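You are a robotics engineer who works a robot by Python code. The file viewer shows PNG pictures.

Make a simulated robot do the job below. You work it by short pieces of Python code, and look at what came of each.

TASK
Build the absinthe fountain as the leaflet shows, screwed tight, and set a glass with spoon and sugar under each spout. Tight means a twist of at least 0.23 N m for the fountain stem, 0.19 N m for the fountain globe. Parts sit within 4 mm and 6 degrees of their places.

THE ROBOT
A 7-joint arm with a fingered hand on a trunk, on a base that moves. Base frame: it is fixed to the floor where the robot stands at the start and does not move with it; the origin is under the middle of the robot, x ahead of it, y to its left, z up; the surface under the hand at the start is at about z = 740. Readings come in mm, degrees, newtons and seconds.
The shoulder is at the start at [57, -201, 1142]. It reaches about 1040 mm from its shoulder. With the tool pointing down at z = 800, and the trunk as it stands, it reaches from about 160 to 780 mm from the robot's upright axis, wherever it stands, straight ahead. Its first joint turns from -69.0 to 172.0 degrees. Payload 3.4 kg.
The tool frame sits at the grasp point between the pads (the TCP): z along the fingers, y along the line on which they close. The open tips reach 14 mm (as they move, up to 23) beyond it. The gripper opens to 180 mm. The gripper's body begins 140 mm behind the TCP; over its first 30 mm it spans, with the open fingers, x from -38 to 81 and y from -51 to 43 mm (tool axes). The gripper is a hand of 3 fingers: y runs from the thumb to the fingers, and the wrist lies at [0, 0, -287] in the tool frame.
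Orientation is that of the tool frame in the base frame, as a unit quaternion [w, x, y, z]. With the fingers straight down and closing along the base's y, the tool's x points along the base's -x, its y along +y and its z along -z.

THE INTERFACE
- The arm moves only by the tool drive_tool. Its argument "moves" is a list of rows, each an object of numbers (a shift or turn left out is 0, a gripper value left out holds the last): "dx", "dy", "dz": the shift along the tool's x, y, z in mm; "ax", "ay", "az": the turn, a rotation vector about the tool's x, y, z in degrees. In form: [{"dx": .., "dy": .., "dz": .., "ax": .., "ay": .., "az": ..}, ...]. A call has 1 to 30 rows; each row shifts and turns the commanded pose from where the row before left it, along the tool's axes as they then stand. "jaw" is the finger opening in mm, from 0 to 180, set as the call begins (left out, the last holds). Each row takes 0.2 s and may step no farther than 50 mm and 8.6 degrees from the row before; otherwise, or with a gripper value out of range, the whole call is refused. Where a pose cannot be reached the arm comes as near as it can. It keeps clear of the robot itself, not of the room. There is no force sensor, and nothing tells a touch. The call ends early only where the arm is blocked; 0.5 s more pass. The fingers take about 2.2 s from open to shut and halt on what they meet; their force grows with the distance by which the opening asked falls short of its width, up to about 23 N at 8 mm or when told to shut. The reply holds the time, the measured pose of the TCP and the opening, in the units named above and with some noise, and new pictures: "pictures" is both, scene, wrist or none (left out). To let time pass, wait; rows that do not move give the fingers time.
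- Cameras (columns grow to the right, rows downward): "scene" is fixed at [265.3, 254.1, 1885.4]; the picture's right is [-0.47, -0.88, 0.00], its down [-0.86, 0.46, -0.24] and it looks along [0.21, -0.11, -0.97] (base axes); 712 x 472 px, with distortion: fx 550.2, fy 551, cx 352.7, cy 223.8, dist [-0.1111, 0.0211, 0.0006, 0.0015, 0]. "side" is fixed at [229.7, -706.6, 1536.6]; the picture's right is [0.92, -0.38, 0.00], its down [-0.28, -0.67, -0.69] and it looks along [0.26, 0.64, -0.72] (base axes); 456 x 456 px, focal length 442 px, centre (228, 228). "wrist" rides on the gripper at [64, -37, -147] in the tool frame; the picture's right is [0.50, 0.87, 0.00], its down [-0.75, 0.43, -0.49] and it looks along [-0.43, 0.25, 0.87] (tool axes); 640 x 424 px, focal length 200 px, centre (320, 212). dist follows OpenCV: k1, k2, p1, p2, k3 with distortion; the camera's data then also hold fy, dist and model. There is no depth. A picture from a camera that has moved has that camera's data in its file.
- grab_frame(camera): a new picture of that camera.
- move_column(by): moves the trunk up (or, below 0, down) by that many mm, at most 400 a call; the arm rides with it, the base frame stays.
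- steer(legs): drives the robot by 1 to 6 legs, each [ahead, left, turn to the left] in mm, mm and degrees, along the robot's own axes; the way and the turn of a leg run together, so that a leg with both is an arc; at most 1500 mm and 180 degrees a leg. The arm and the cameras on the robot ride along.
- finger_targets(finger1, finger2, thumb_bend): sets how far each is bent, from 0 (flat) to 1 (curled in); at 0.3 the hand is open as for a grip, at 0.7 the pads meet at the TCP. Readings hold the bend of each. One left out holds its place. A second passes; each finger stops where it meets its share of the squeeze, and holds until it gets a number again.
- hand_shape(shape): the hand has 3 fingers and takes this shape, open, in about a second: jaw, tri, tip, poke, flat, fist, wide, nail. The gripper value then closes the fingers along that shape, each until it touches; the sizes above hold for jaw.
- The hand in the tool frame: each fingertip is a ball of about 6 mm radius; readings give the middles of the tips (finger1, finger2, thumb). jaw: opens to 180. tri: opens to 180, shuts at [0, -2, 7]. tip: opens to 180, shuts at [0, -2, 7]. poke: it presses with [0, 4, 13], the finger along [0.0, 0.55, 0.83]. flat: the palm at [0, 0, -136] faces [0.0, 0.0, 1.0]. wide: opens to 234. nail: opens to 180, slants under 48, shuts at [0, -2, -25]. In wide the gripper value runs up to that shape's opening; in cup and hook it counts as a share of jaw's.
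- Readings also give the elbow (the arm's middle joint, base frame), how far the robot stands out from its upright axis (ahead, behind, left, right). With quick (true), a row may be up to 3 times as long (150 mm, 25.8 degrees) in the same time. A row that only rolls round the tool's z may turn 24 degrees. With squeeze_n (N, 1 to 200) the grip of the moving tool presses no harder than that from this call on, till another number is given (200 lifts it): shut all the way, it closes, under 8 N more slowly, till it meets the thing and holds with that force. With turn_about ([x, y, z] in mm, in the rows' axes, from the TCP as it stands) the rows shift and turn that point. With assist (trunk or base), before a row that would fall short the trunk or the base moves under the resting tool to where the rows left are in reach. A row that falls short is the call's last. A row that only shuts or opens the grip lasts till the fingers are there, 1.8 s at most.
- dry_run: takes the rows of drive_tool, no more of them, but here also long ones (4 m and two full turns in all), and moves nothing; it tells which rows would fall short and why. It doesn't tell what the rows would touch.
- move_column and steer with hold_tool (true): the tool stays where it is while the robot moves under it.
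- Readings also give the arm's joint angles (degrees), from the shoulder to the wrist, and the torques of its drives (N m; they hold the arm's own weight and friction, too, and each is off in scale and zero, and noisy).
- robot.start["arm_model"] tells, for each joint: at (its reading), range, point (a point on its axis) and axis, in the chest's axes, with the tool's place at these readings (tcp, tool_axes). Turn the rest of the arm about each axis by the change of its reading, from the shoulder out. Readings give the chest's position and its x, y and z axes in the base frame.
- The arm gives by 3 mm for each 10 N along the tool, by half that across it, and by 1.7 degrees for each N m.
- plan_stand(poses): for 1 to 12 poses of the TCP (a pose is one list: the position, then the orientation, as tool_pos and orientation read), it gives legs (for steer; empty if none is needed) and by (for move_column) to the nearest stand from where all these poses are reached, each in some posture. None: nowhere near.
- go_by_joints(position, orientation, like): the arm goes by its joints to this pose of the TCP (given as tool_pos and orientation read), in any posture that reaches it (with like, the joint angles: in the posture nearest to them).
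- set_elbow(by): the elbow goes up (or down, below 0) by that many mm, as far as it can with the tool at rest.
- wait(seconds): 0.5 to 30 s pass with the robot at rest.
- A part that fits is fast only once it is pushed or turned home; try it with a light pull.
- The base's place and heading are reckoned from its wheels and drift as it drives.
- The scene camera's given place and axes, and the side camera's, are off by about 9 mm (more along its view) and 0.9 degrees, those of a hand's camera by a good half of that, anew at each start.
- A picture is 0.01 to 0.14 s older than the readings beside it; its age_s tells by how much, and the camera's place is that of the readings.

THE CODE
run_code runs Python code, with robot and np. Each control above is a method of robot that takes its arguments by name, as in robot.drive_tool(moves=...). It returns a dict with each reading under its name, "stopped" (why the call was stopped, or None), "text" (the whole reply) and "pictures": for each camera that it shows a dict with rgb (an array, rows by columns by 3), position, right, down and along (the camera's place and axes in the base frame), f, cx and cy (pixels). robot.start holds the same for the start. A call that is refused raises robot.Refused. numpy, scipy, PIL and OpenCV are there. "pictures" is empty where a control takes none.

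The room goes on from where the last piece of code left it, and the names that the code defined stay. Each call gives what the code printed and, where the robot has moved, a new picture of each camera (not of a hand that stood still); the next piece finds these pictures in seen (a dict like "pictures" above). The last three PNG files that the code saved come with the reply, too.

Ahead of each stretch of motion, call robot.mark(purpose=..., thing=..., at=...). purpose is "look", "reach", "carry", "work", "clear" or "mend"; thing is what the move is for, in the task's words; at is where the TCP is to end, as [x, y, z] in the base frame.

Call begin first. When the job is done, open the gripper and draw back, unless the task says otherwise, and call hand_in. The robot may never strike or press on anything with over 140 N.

Request:
begin()

```text
The code runs in /workdir/runs/start0.
clock: 0.0
tool_pos: [513.6, -104.5, 1054.1]
orientation: [0.0, 0.0, 1.0, 0.0]
finger_gap: 180.0
shape: jaw
bend: [0.3, 0.3, 0.3]
fingertips: [[82.6, 47.8, 7.2], [-83.3, 47.6, 7.0], [0.2, -96.8, 7.5]]
joint angles: [103.2, 34.7, -67.7, 93.6, -83.0, 115.3, 151.4]
joint torques: [18.53, 0.16, 7.73, -1.96, 0.72, 0.11, 0.03]
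elbow: [390.3, -394.5, 1190.1]
trunk travel left (down, up): [-250.0, 292.0]
robot x, y, heading: [-0.5, 2.4, 0.0]
stands out: [627.0, 255.0, 237.0, 483.0]
chest position: [41.1, -4.2, 1143.3]
chest axes: [[0.9918, 0.0005, -0.1275], [0.0, 1.0, 0.0037], [0.1275, -0.0036, 0.9918]]
at 0 s; pictures: scene, wrist, side
```

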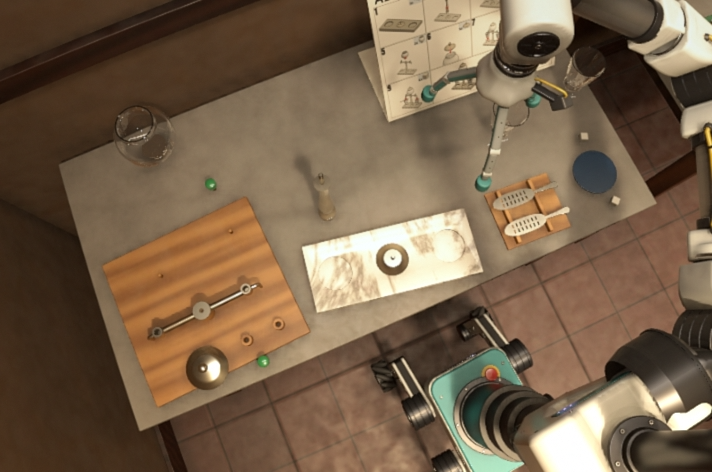

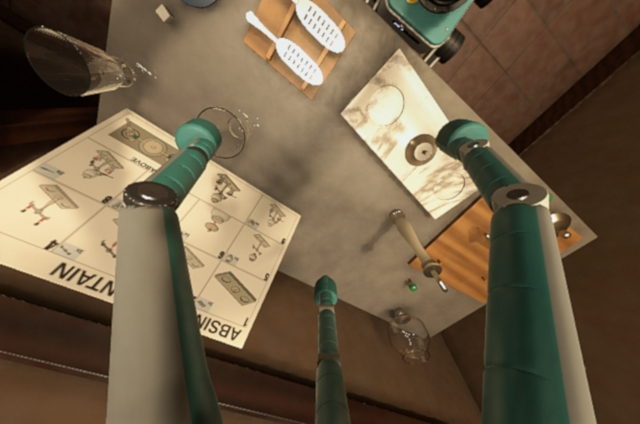

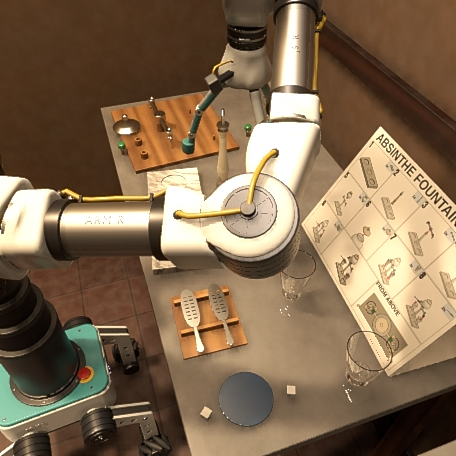

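```python
import numpy as np, cv2, json
from PIL import Image
print(robot.start.keys())
print(robot.start['arm_model'])
for k,v in robot.start['pictures'].items():
    print(k,{a:(b if a!='rgb' else b.shape) for a,b in v.items()})
def up(im,box,s,name):
    x0,y0,x1,y1=box
    c=im[y0:y1,x0:x1]
    c=cv2.resize(c,None,fx=s,fy=s,interpolation=cv2.INTER_CUBIC)
    Image.fromarray(c).save(name)
P=robot.start['pictures']
up(P['side']['rgb'],(290,115,456,385),5,'a.png')
up(P['wrist']['rgb'][::-1,::-1],(330,60,640,330),4,'b.png')
up(P['scene']['rgb'],(0,0,712,472),2,'c.png')
```

```text
dict_keys(['stopped', 'text', 'clock', 'tool_pos', 'orientation', 'finger_gap', 'shape', 'bend', 'fingertips', 'joint angles', 'joint torques', 'elbow', 'trunk travel left (down, up)', 'robot x, y, heading', 'stands out', 'chest position', 'chest axes', 'pictures', 'arm_model'])
{'at': [103.17, 34.71, -67.73, 93.6, -83.02, 115.29, 151.39], 'range': [[-66.0, 170.0], [-23.0, 147.0], [-147.0, 147.0], [2.0, 144.0], [-164.0, 164.0], [-115.0, 115.0], [-172.0, 172.0]], 'point': [[15.4, -121.9, 0.6], [15.4, -196.8, 0.9], [107.6, -262.5, 23.1], [336.6, -391.3, 90.7], [405.6, -317.5, 151.8], [438.3, -93.3, 258.7], [445.4, -93.7, 204.2]], 'axis': [[-0.0005, -1.0, 0.0036], [0.2317, -0.0036, -0.9728], [0.7994, -0.5692, 0.1925], [-0.4245, -0.3082, 0.8513], [0.3742, 0.7965, 0.475], [-0.87, 0.4789, -0.1177], [0.1306, -0.0065, -0.9914]], 'slides': [False, False, False, False, False, False, False], 'tcp': [475.8, -95.2, -26.0], 'tool_axes': [[-0.9914, 0.0001, -0.1306], [0.001, 1.0, -0.0064], [0.1306, -0.0065, -0.9914]]}
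scene {'position': array([ 265.3,  254.1, 1885.4]), 'right': array([-0.4715, -0.8819,  0.    ]), 'down': array([-0.8553,  0.4573, -0.2434]), 'along': array([ 0.2147, -0.1148, -0.9699]), 'f': 550.2, 'cx': 352.7, 'cy': 223.8, 'fy': 551.0, 'dist': array([-0.1111,  0.0211,  0.0006,  0.0015,  0.    ]), 'model': 'radial', 'age_s': 0.082, 'rgb': (472, 712, 3)}
wrist {'position': array([ 450.7, -140. , 1200.7]), 'right': array([-0.5   ,  0.866 ,  0.0025]), 'down': array([0.7547, 0.4343, 0.4917]), 'along': array([ 0.4247,  0.2478, -0.8708]), 'f': 200.3, 'cx': 320.0, 'cy': 212.0, 'age_s': 0.03, 'rgb': (424, 640, 3)}
side {'position': array([ 229.7, -706.6, 1536.6]), 'right': array([ 0.9239, -0.3827,  0.    ]), 'down': array([-0.2771, -0.6688, -0.6899]), 'along': array([ 0.2641,  0.6374, -0.7239]), 'f': 441.5, 'cx': 228.0, 'cy': 228.0, 'age_s': 0.1, 'rgb': (456, 456, 3)}
at 0 s; pictures: a.png, b.png, c.png
```

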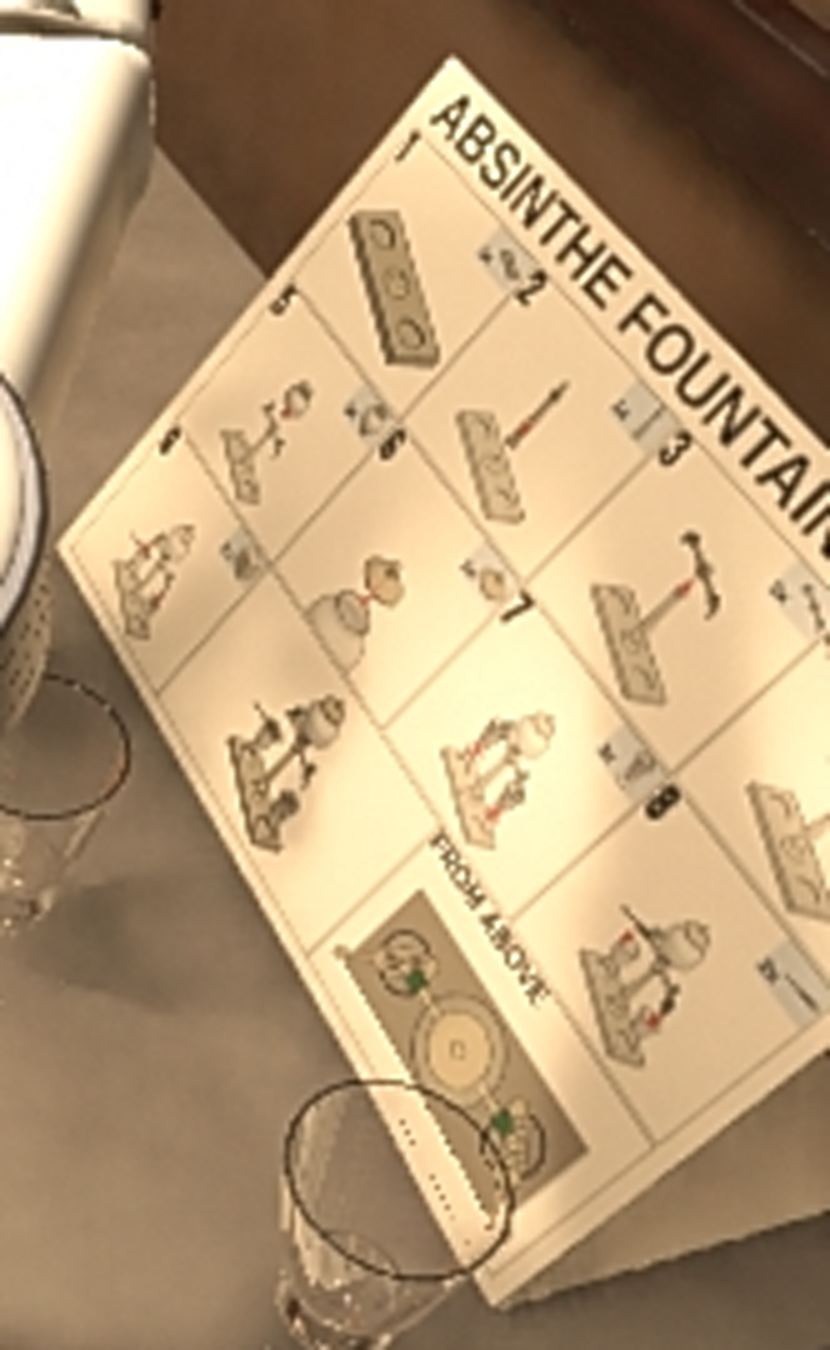

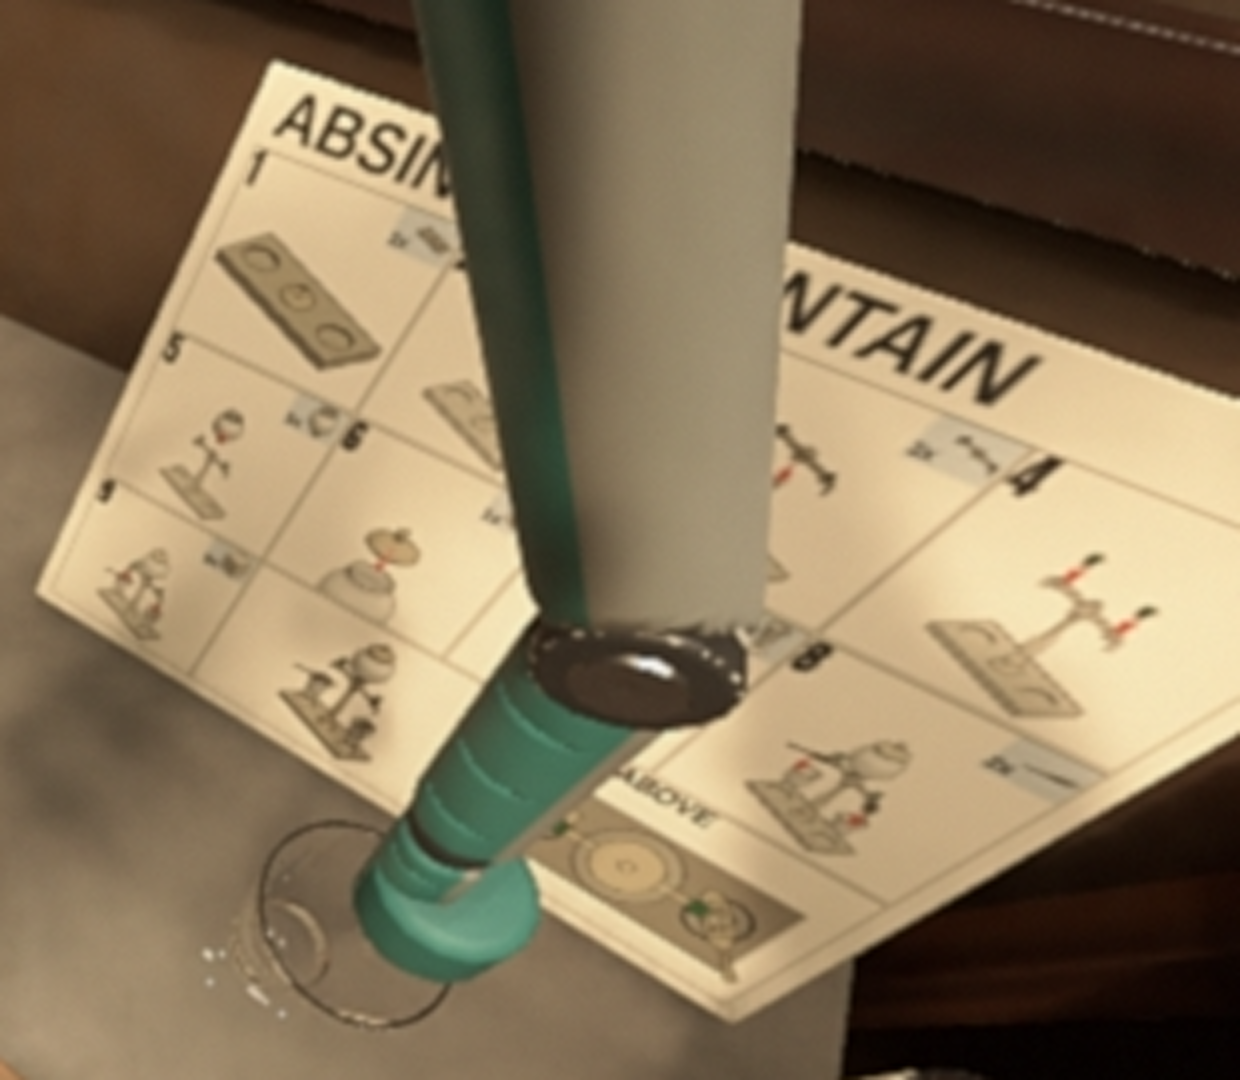

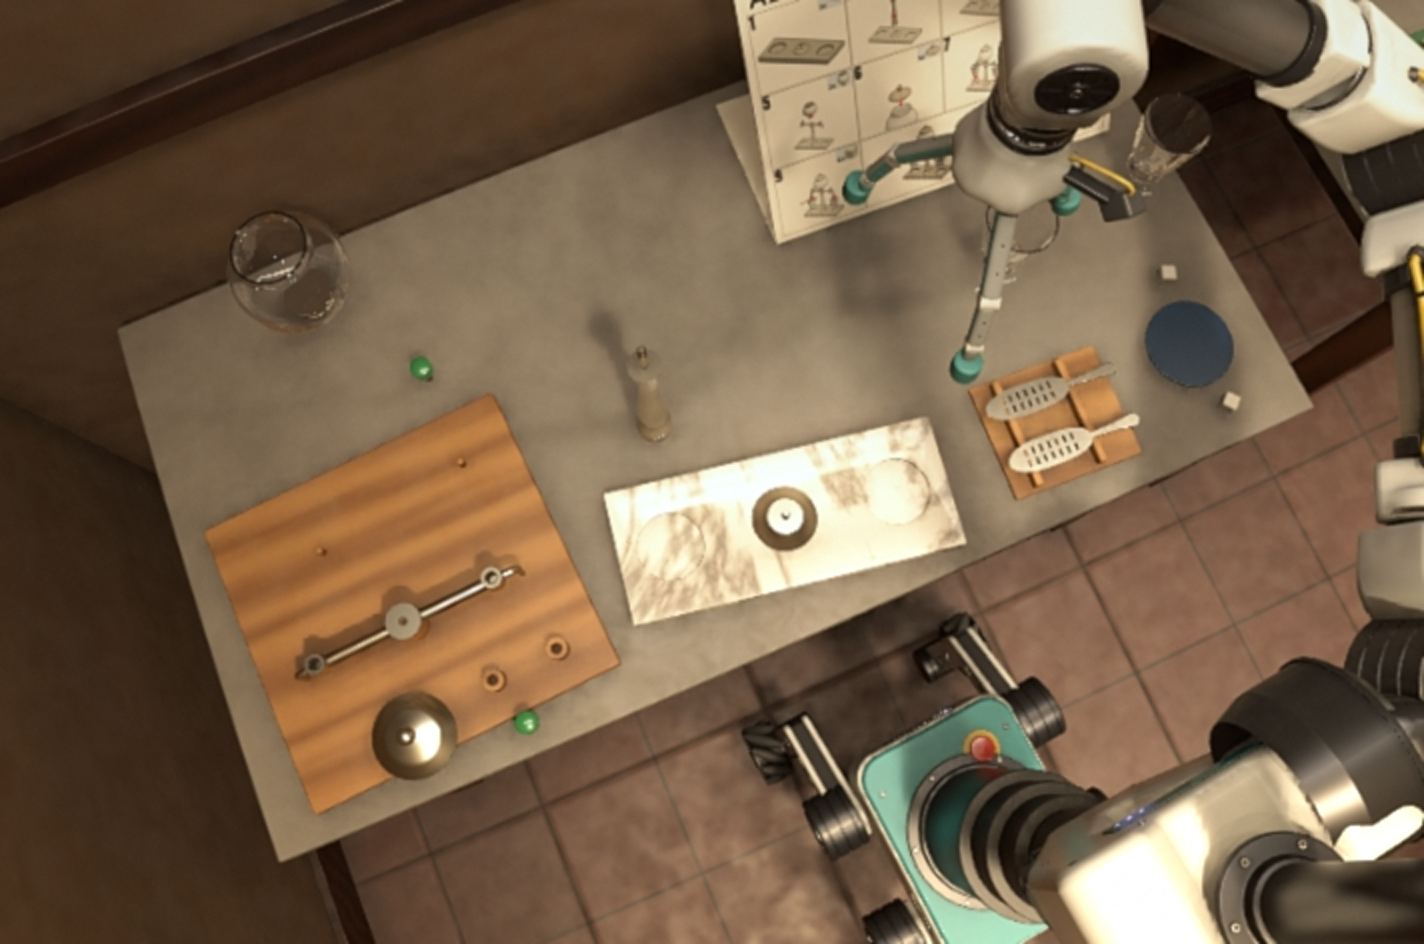

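```python
def grab(cam,n=8):
    fs=[]
    for i in range(n):
        r=robot.grab_frame(camera=cam)
        p=r['pictures'][cam]
        fs.append(p['rgb'].astype(np.float32))
    p=dict(p); p['rgb']=np.clip(np.mean(fs,0)+.5,0,255).astype(np.uint8); p['f32']=np.mean(fs,0)
    return p,r
S0,r=grab('scene',12); D0,r=grab('side',12); W0,r=grab('wrist',12)
print(r['text'])
def rect(im,src,size,name):
    w,h=size
    H=cv2.getPerspectiveTransform(np.float32(src),np.float32([[0,0],[w,0],[w,h],[0,h]]))
    o=cv2.warpPerspective(im,H,(w,h),flags=cv2.INTER_LANCZOS4)
    Image.fromarray(o).save(name)
# side: TL, TR(approx), BR, BL
rect(D0['rgb'],[(380,126),(505,238),(389,376),(301.5,223.5)],(1400,1050),'a.png')
def inv(x,y): return (639-(330+x/4),423-(60+y/4))
rect(W0['rgb'],[inv(275,60),inv(1400,448),inv(732,1022),inv(37,593)],(1400,1050),'b.png')
up(S0['rgb'],(40,90,340,440),4,'c.png')
```

```text
taken
at 0 s; pictures: a.png, b.png, c.png
```

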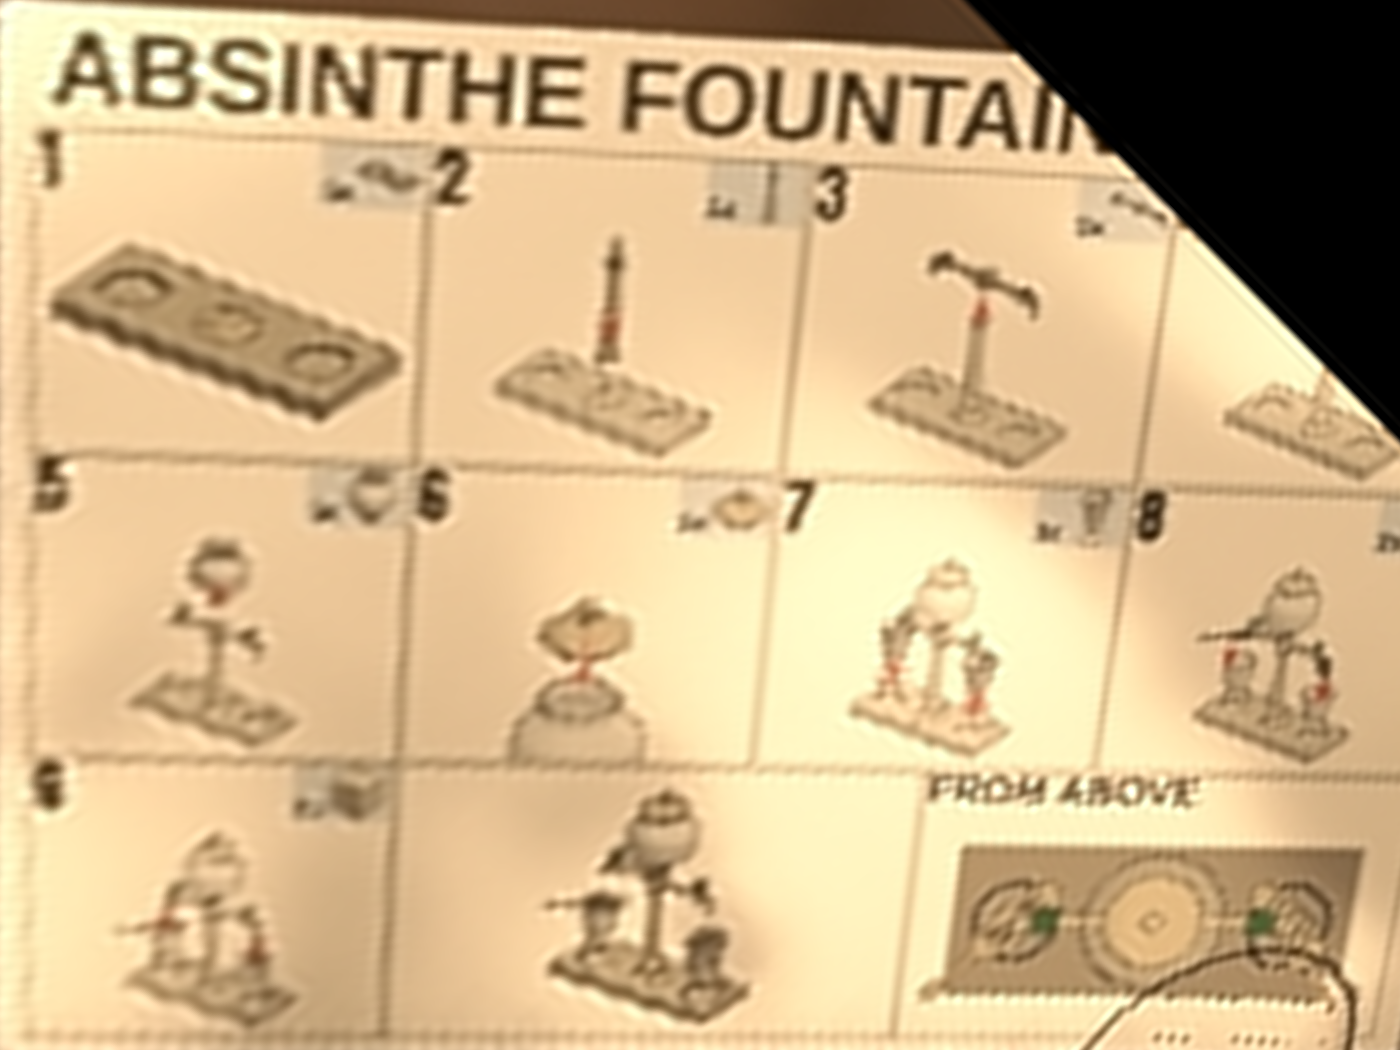

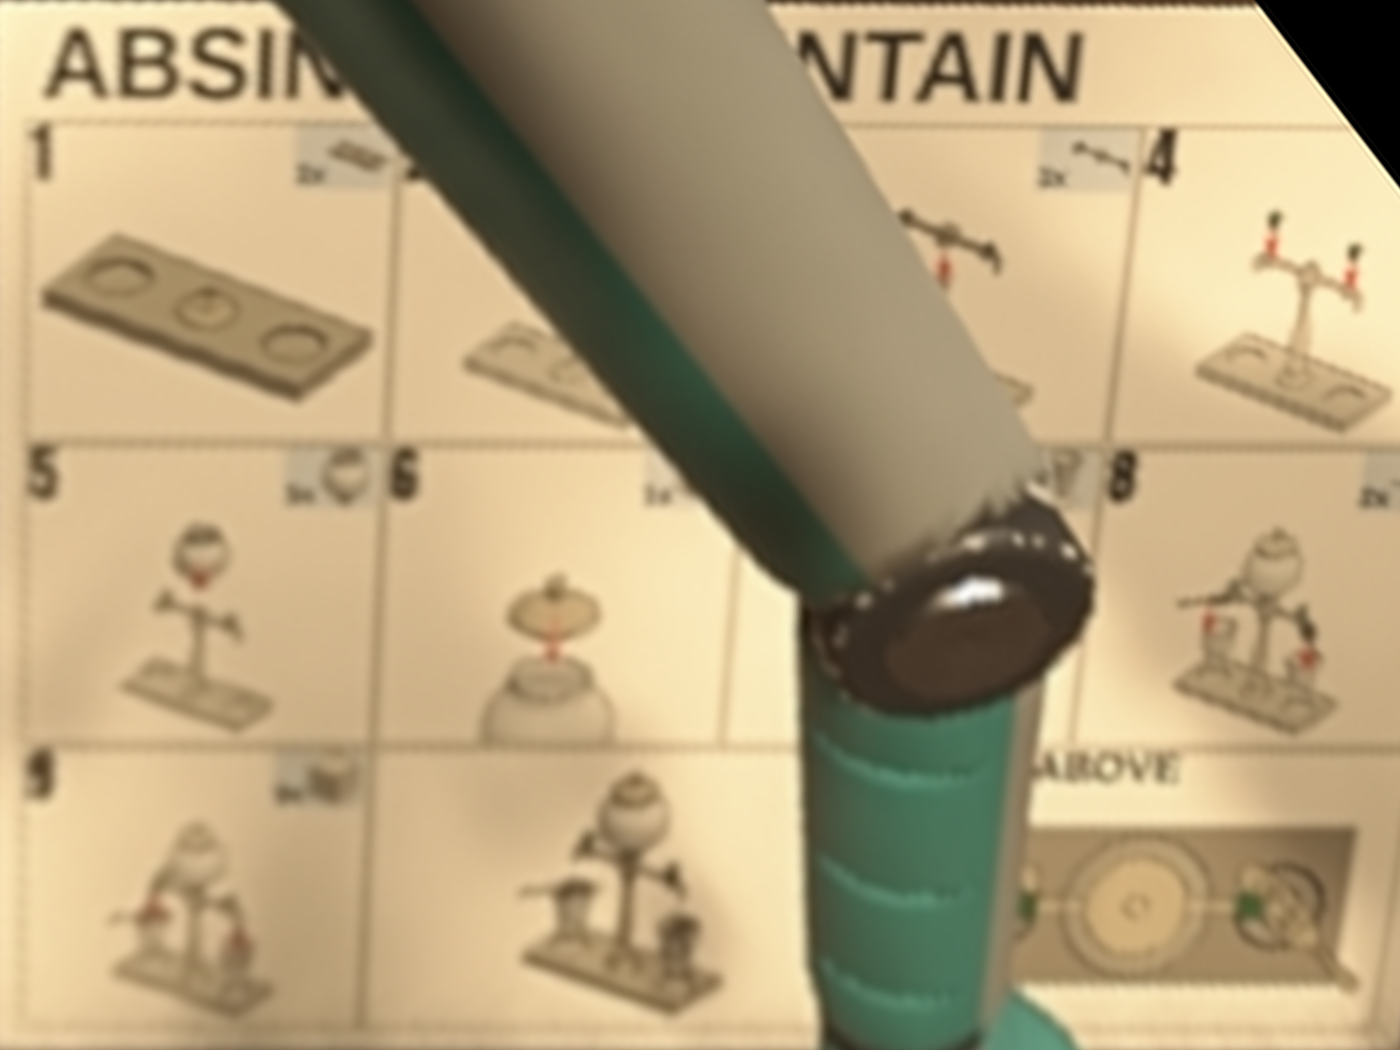

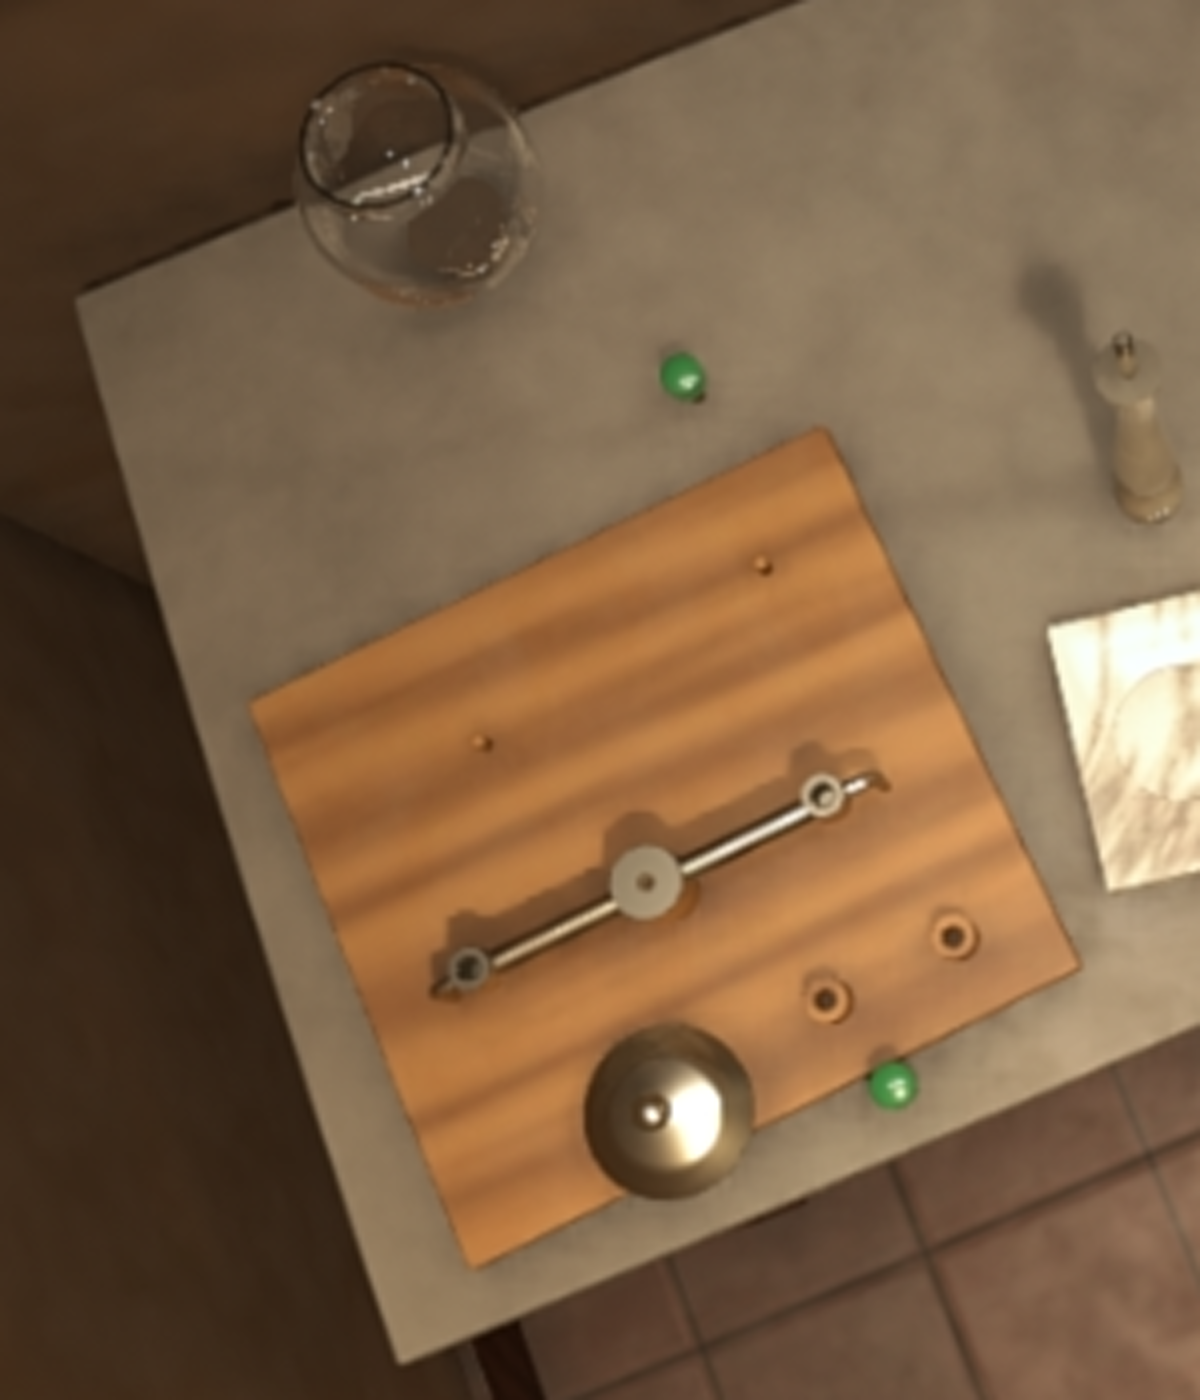

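```python
up(D0['rgb'],(95,85,275,215),8,'a.png')
up(W0['rgb'],(340,130,600,380),5,'b.png')
up(S0['rgb'],(290,30,670,320),4,'c.png')
```

```text
at 0 s; pictures: a.png, b.png, c.png
```

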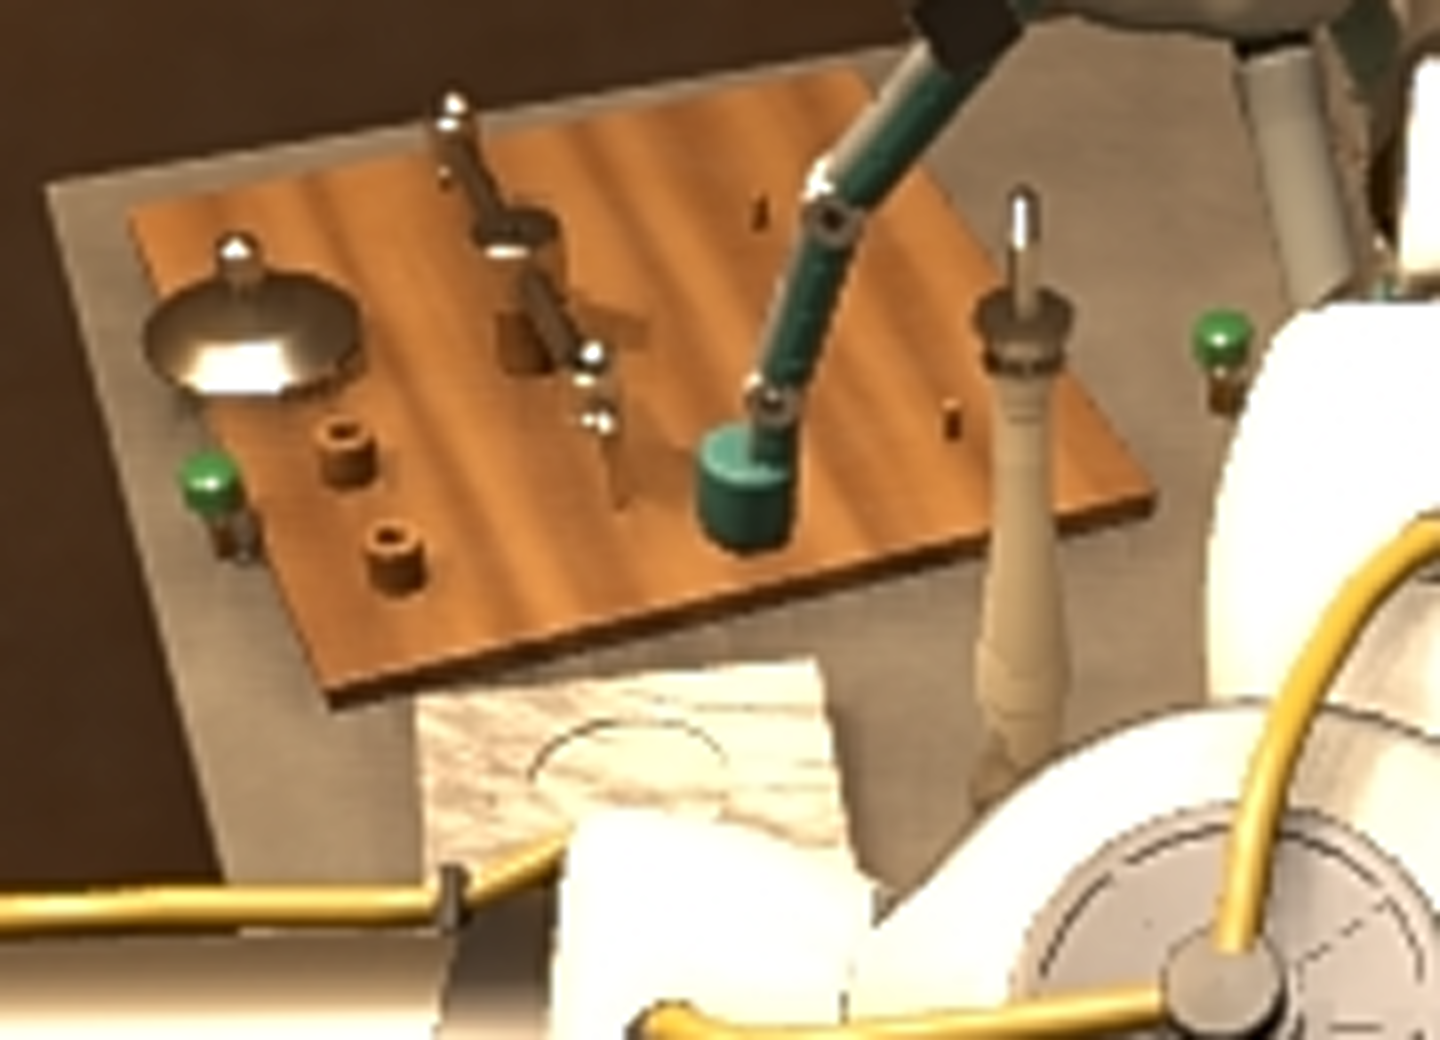

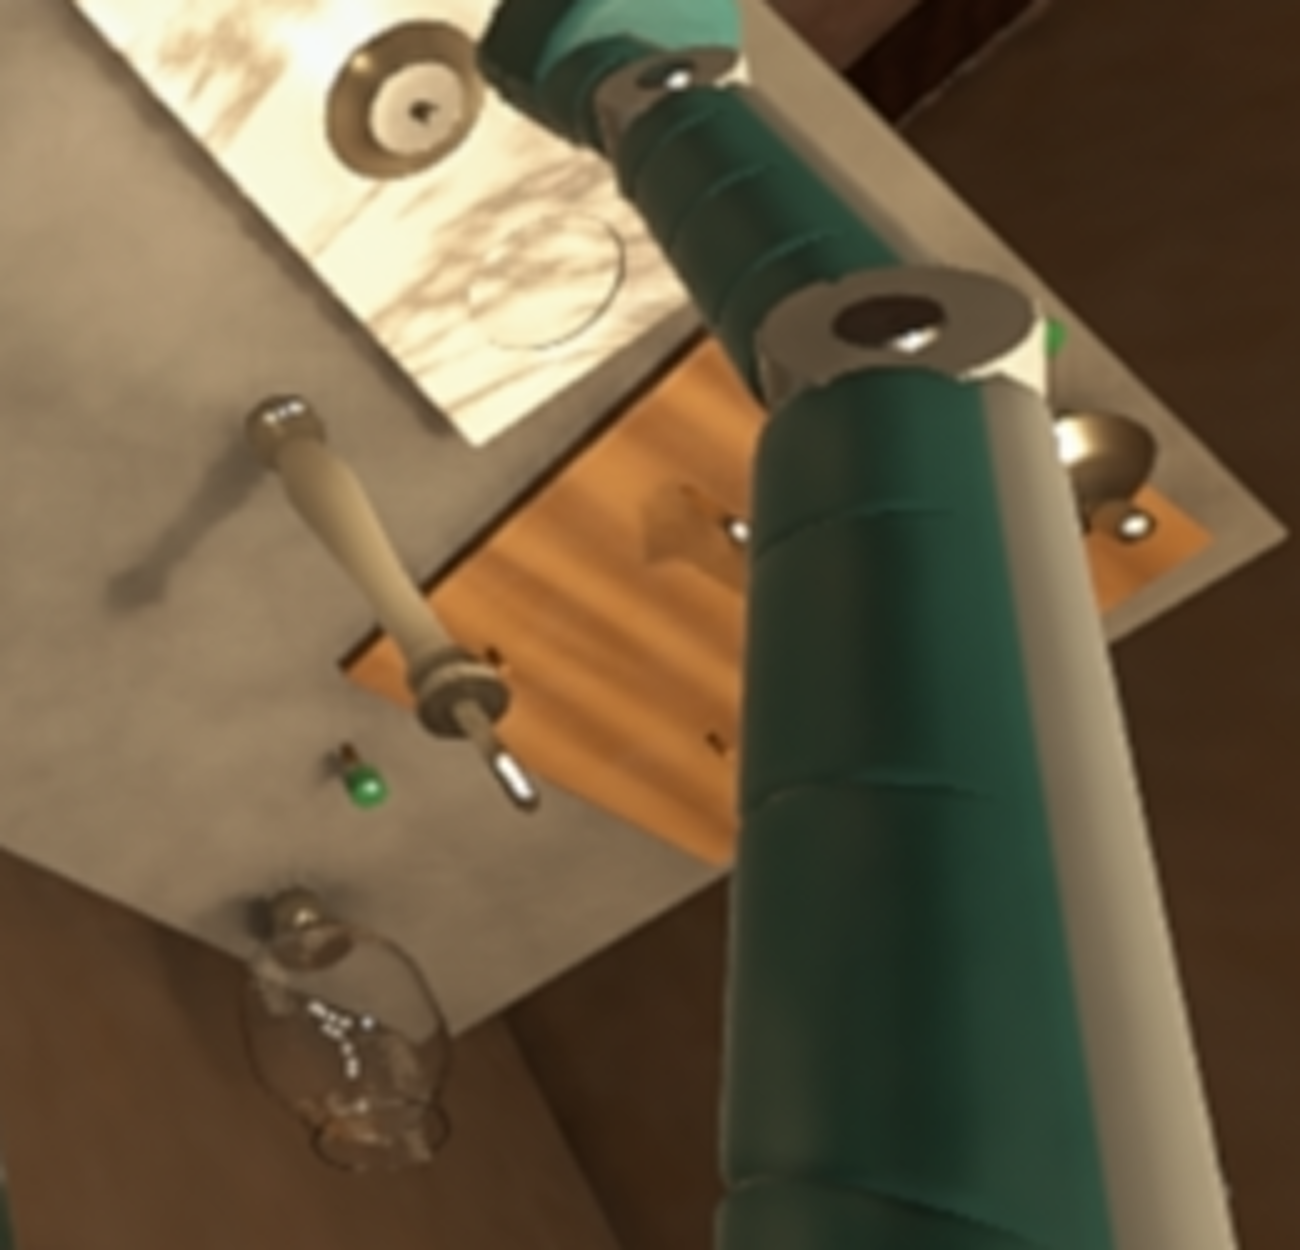

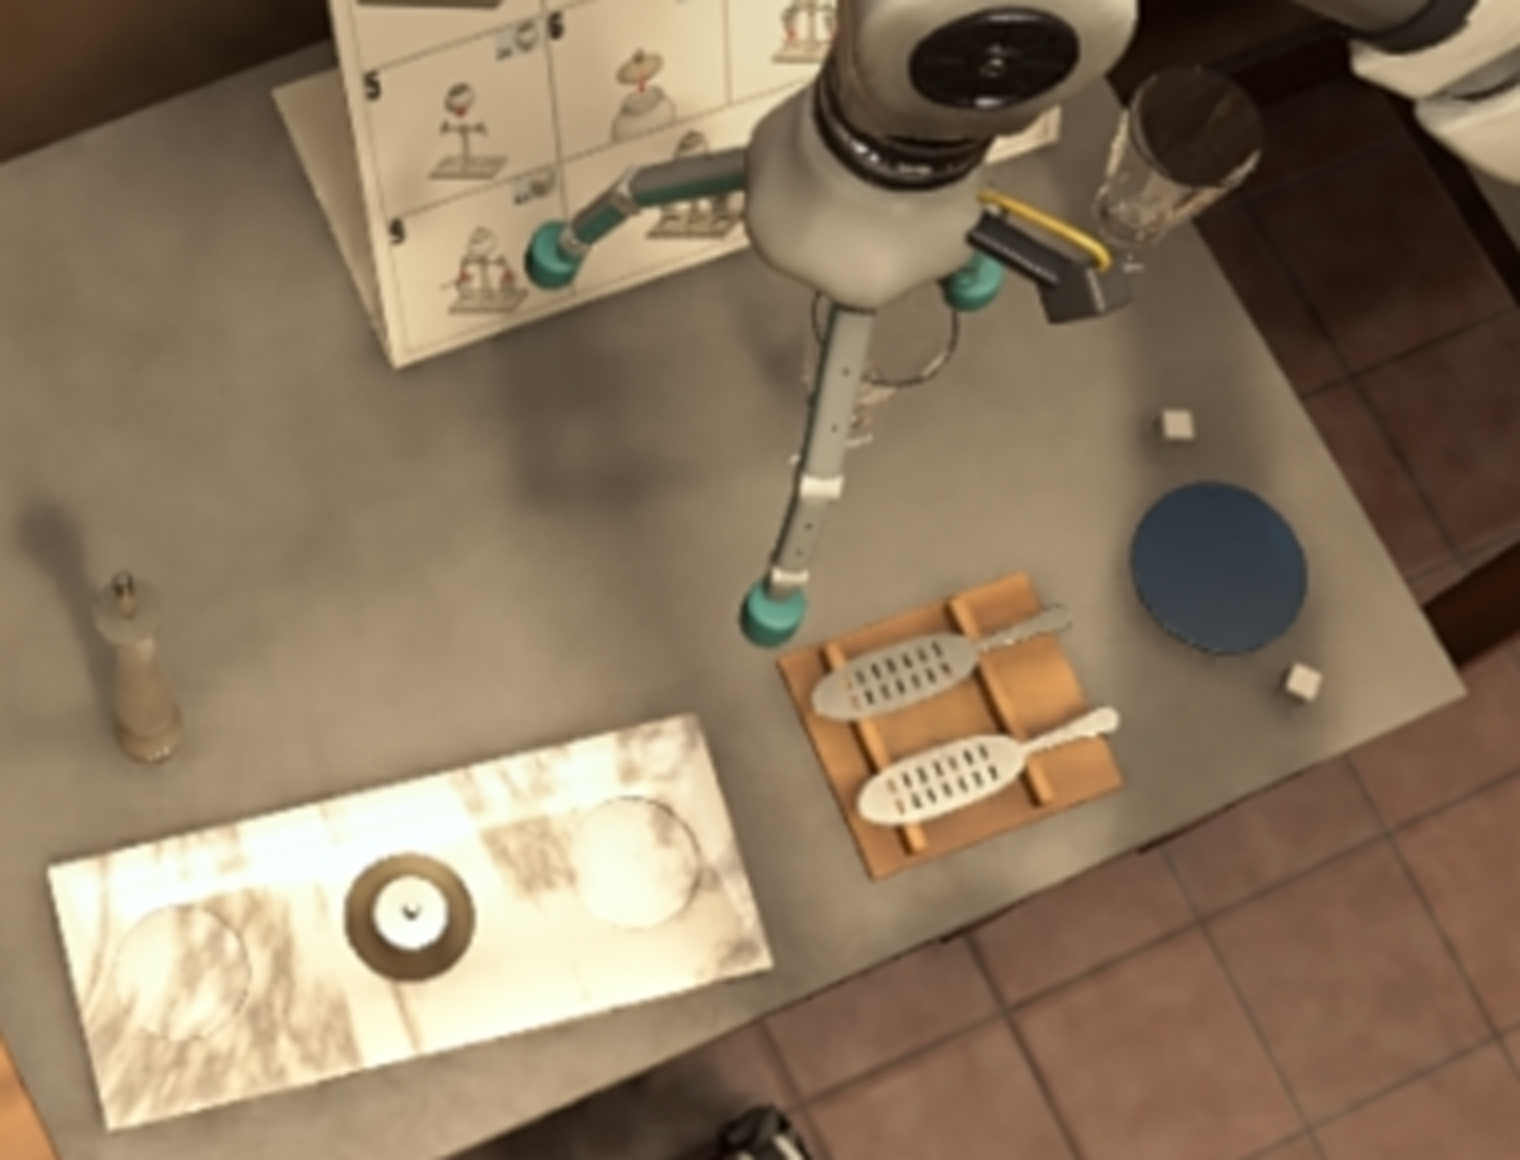

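```python
up(D0['rgb'],(150,230,410,456),5,'a.png')
up(W0['rgb'],(10,0,370,180),4,'b.png')
up(S0['rgb'],(470,140,650,270),8,'c.png')
```

```text
at 0 s; pictures: a.png, b.png, c.png
```

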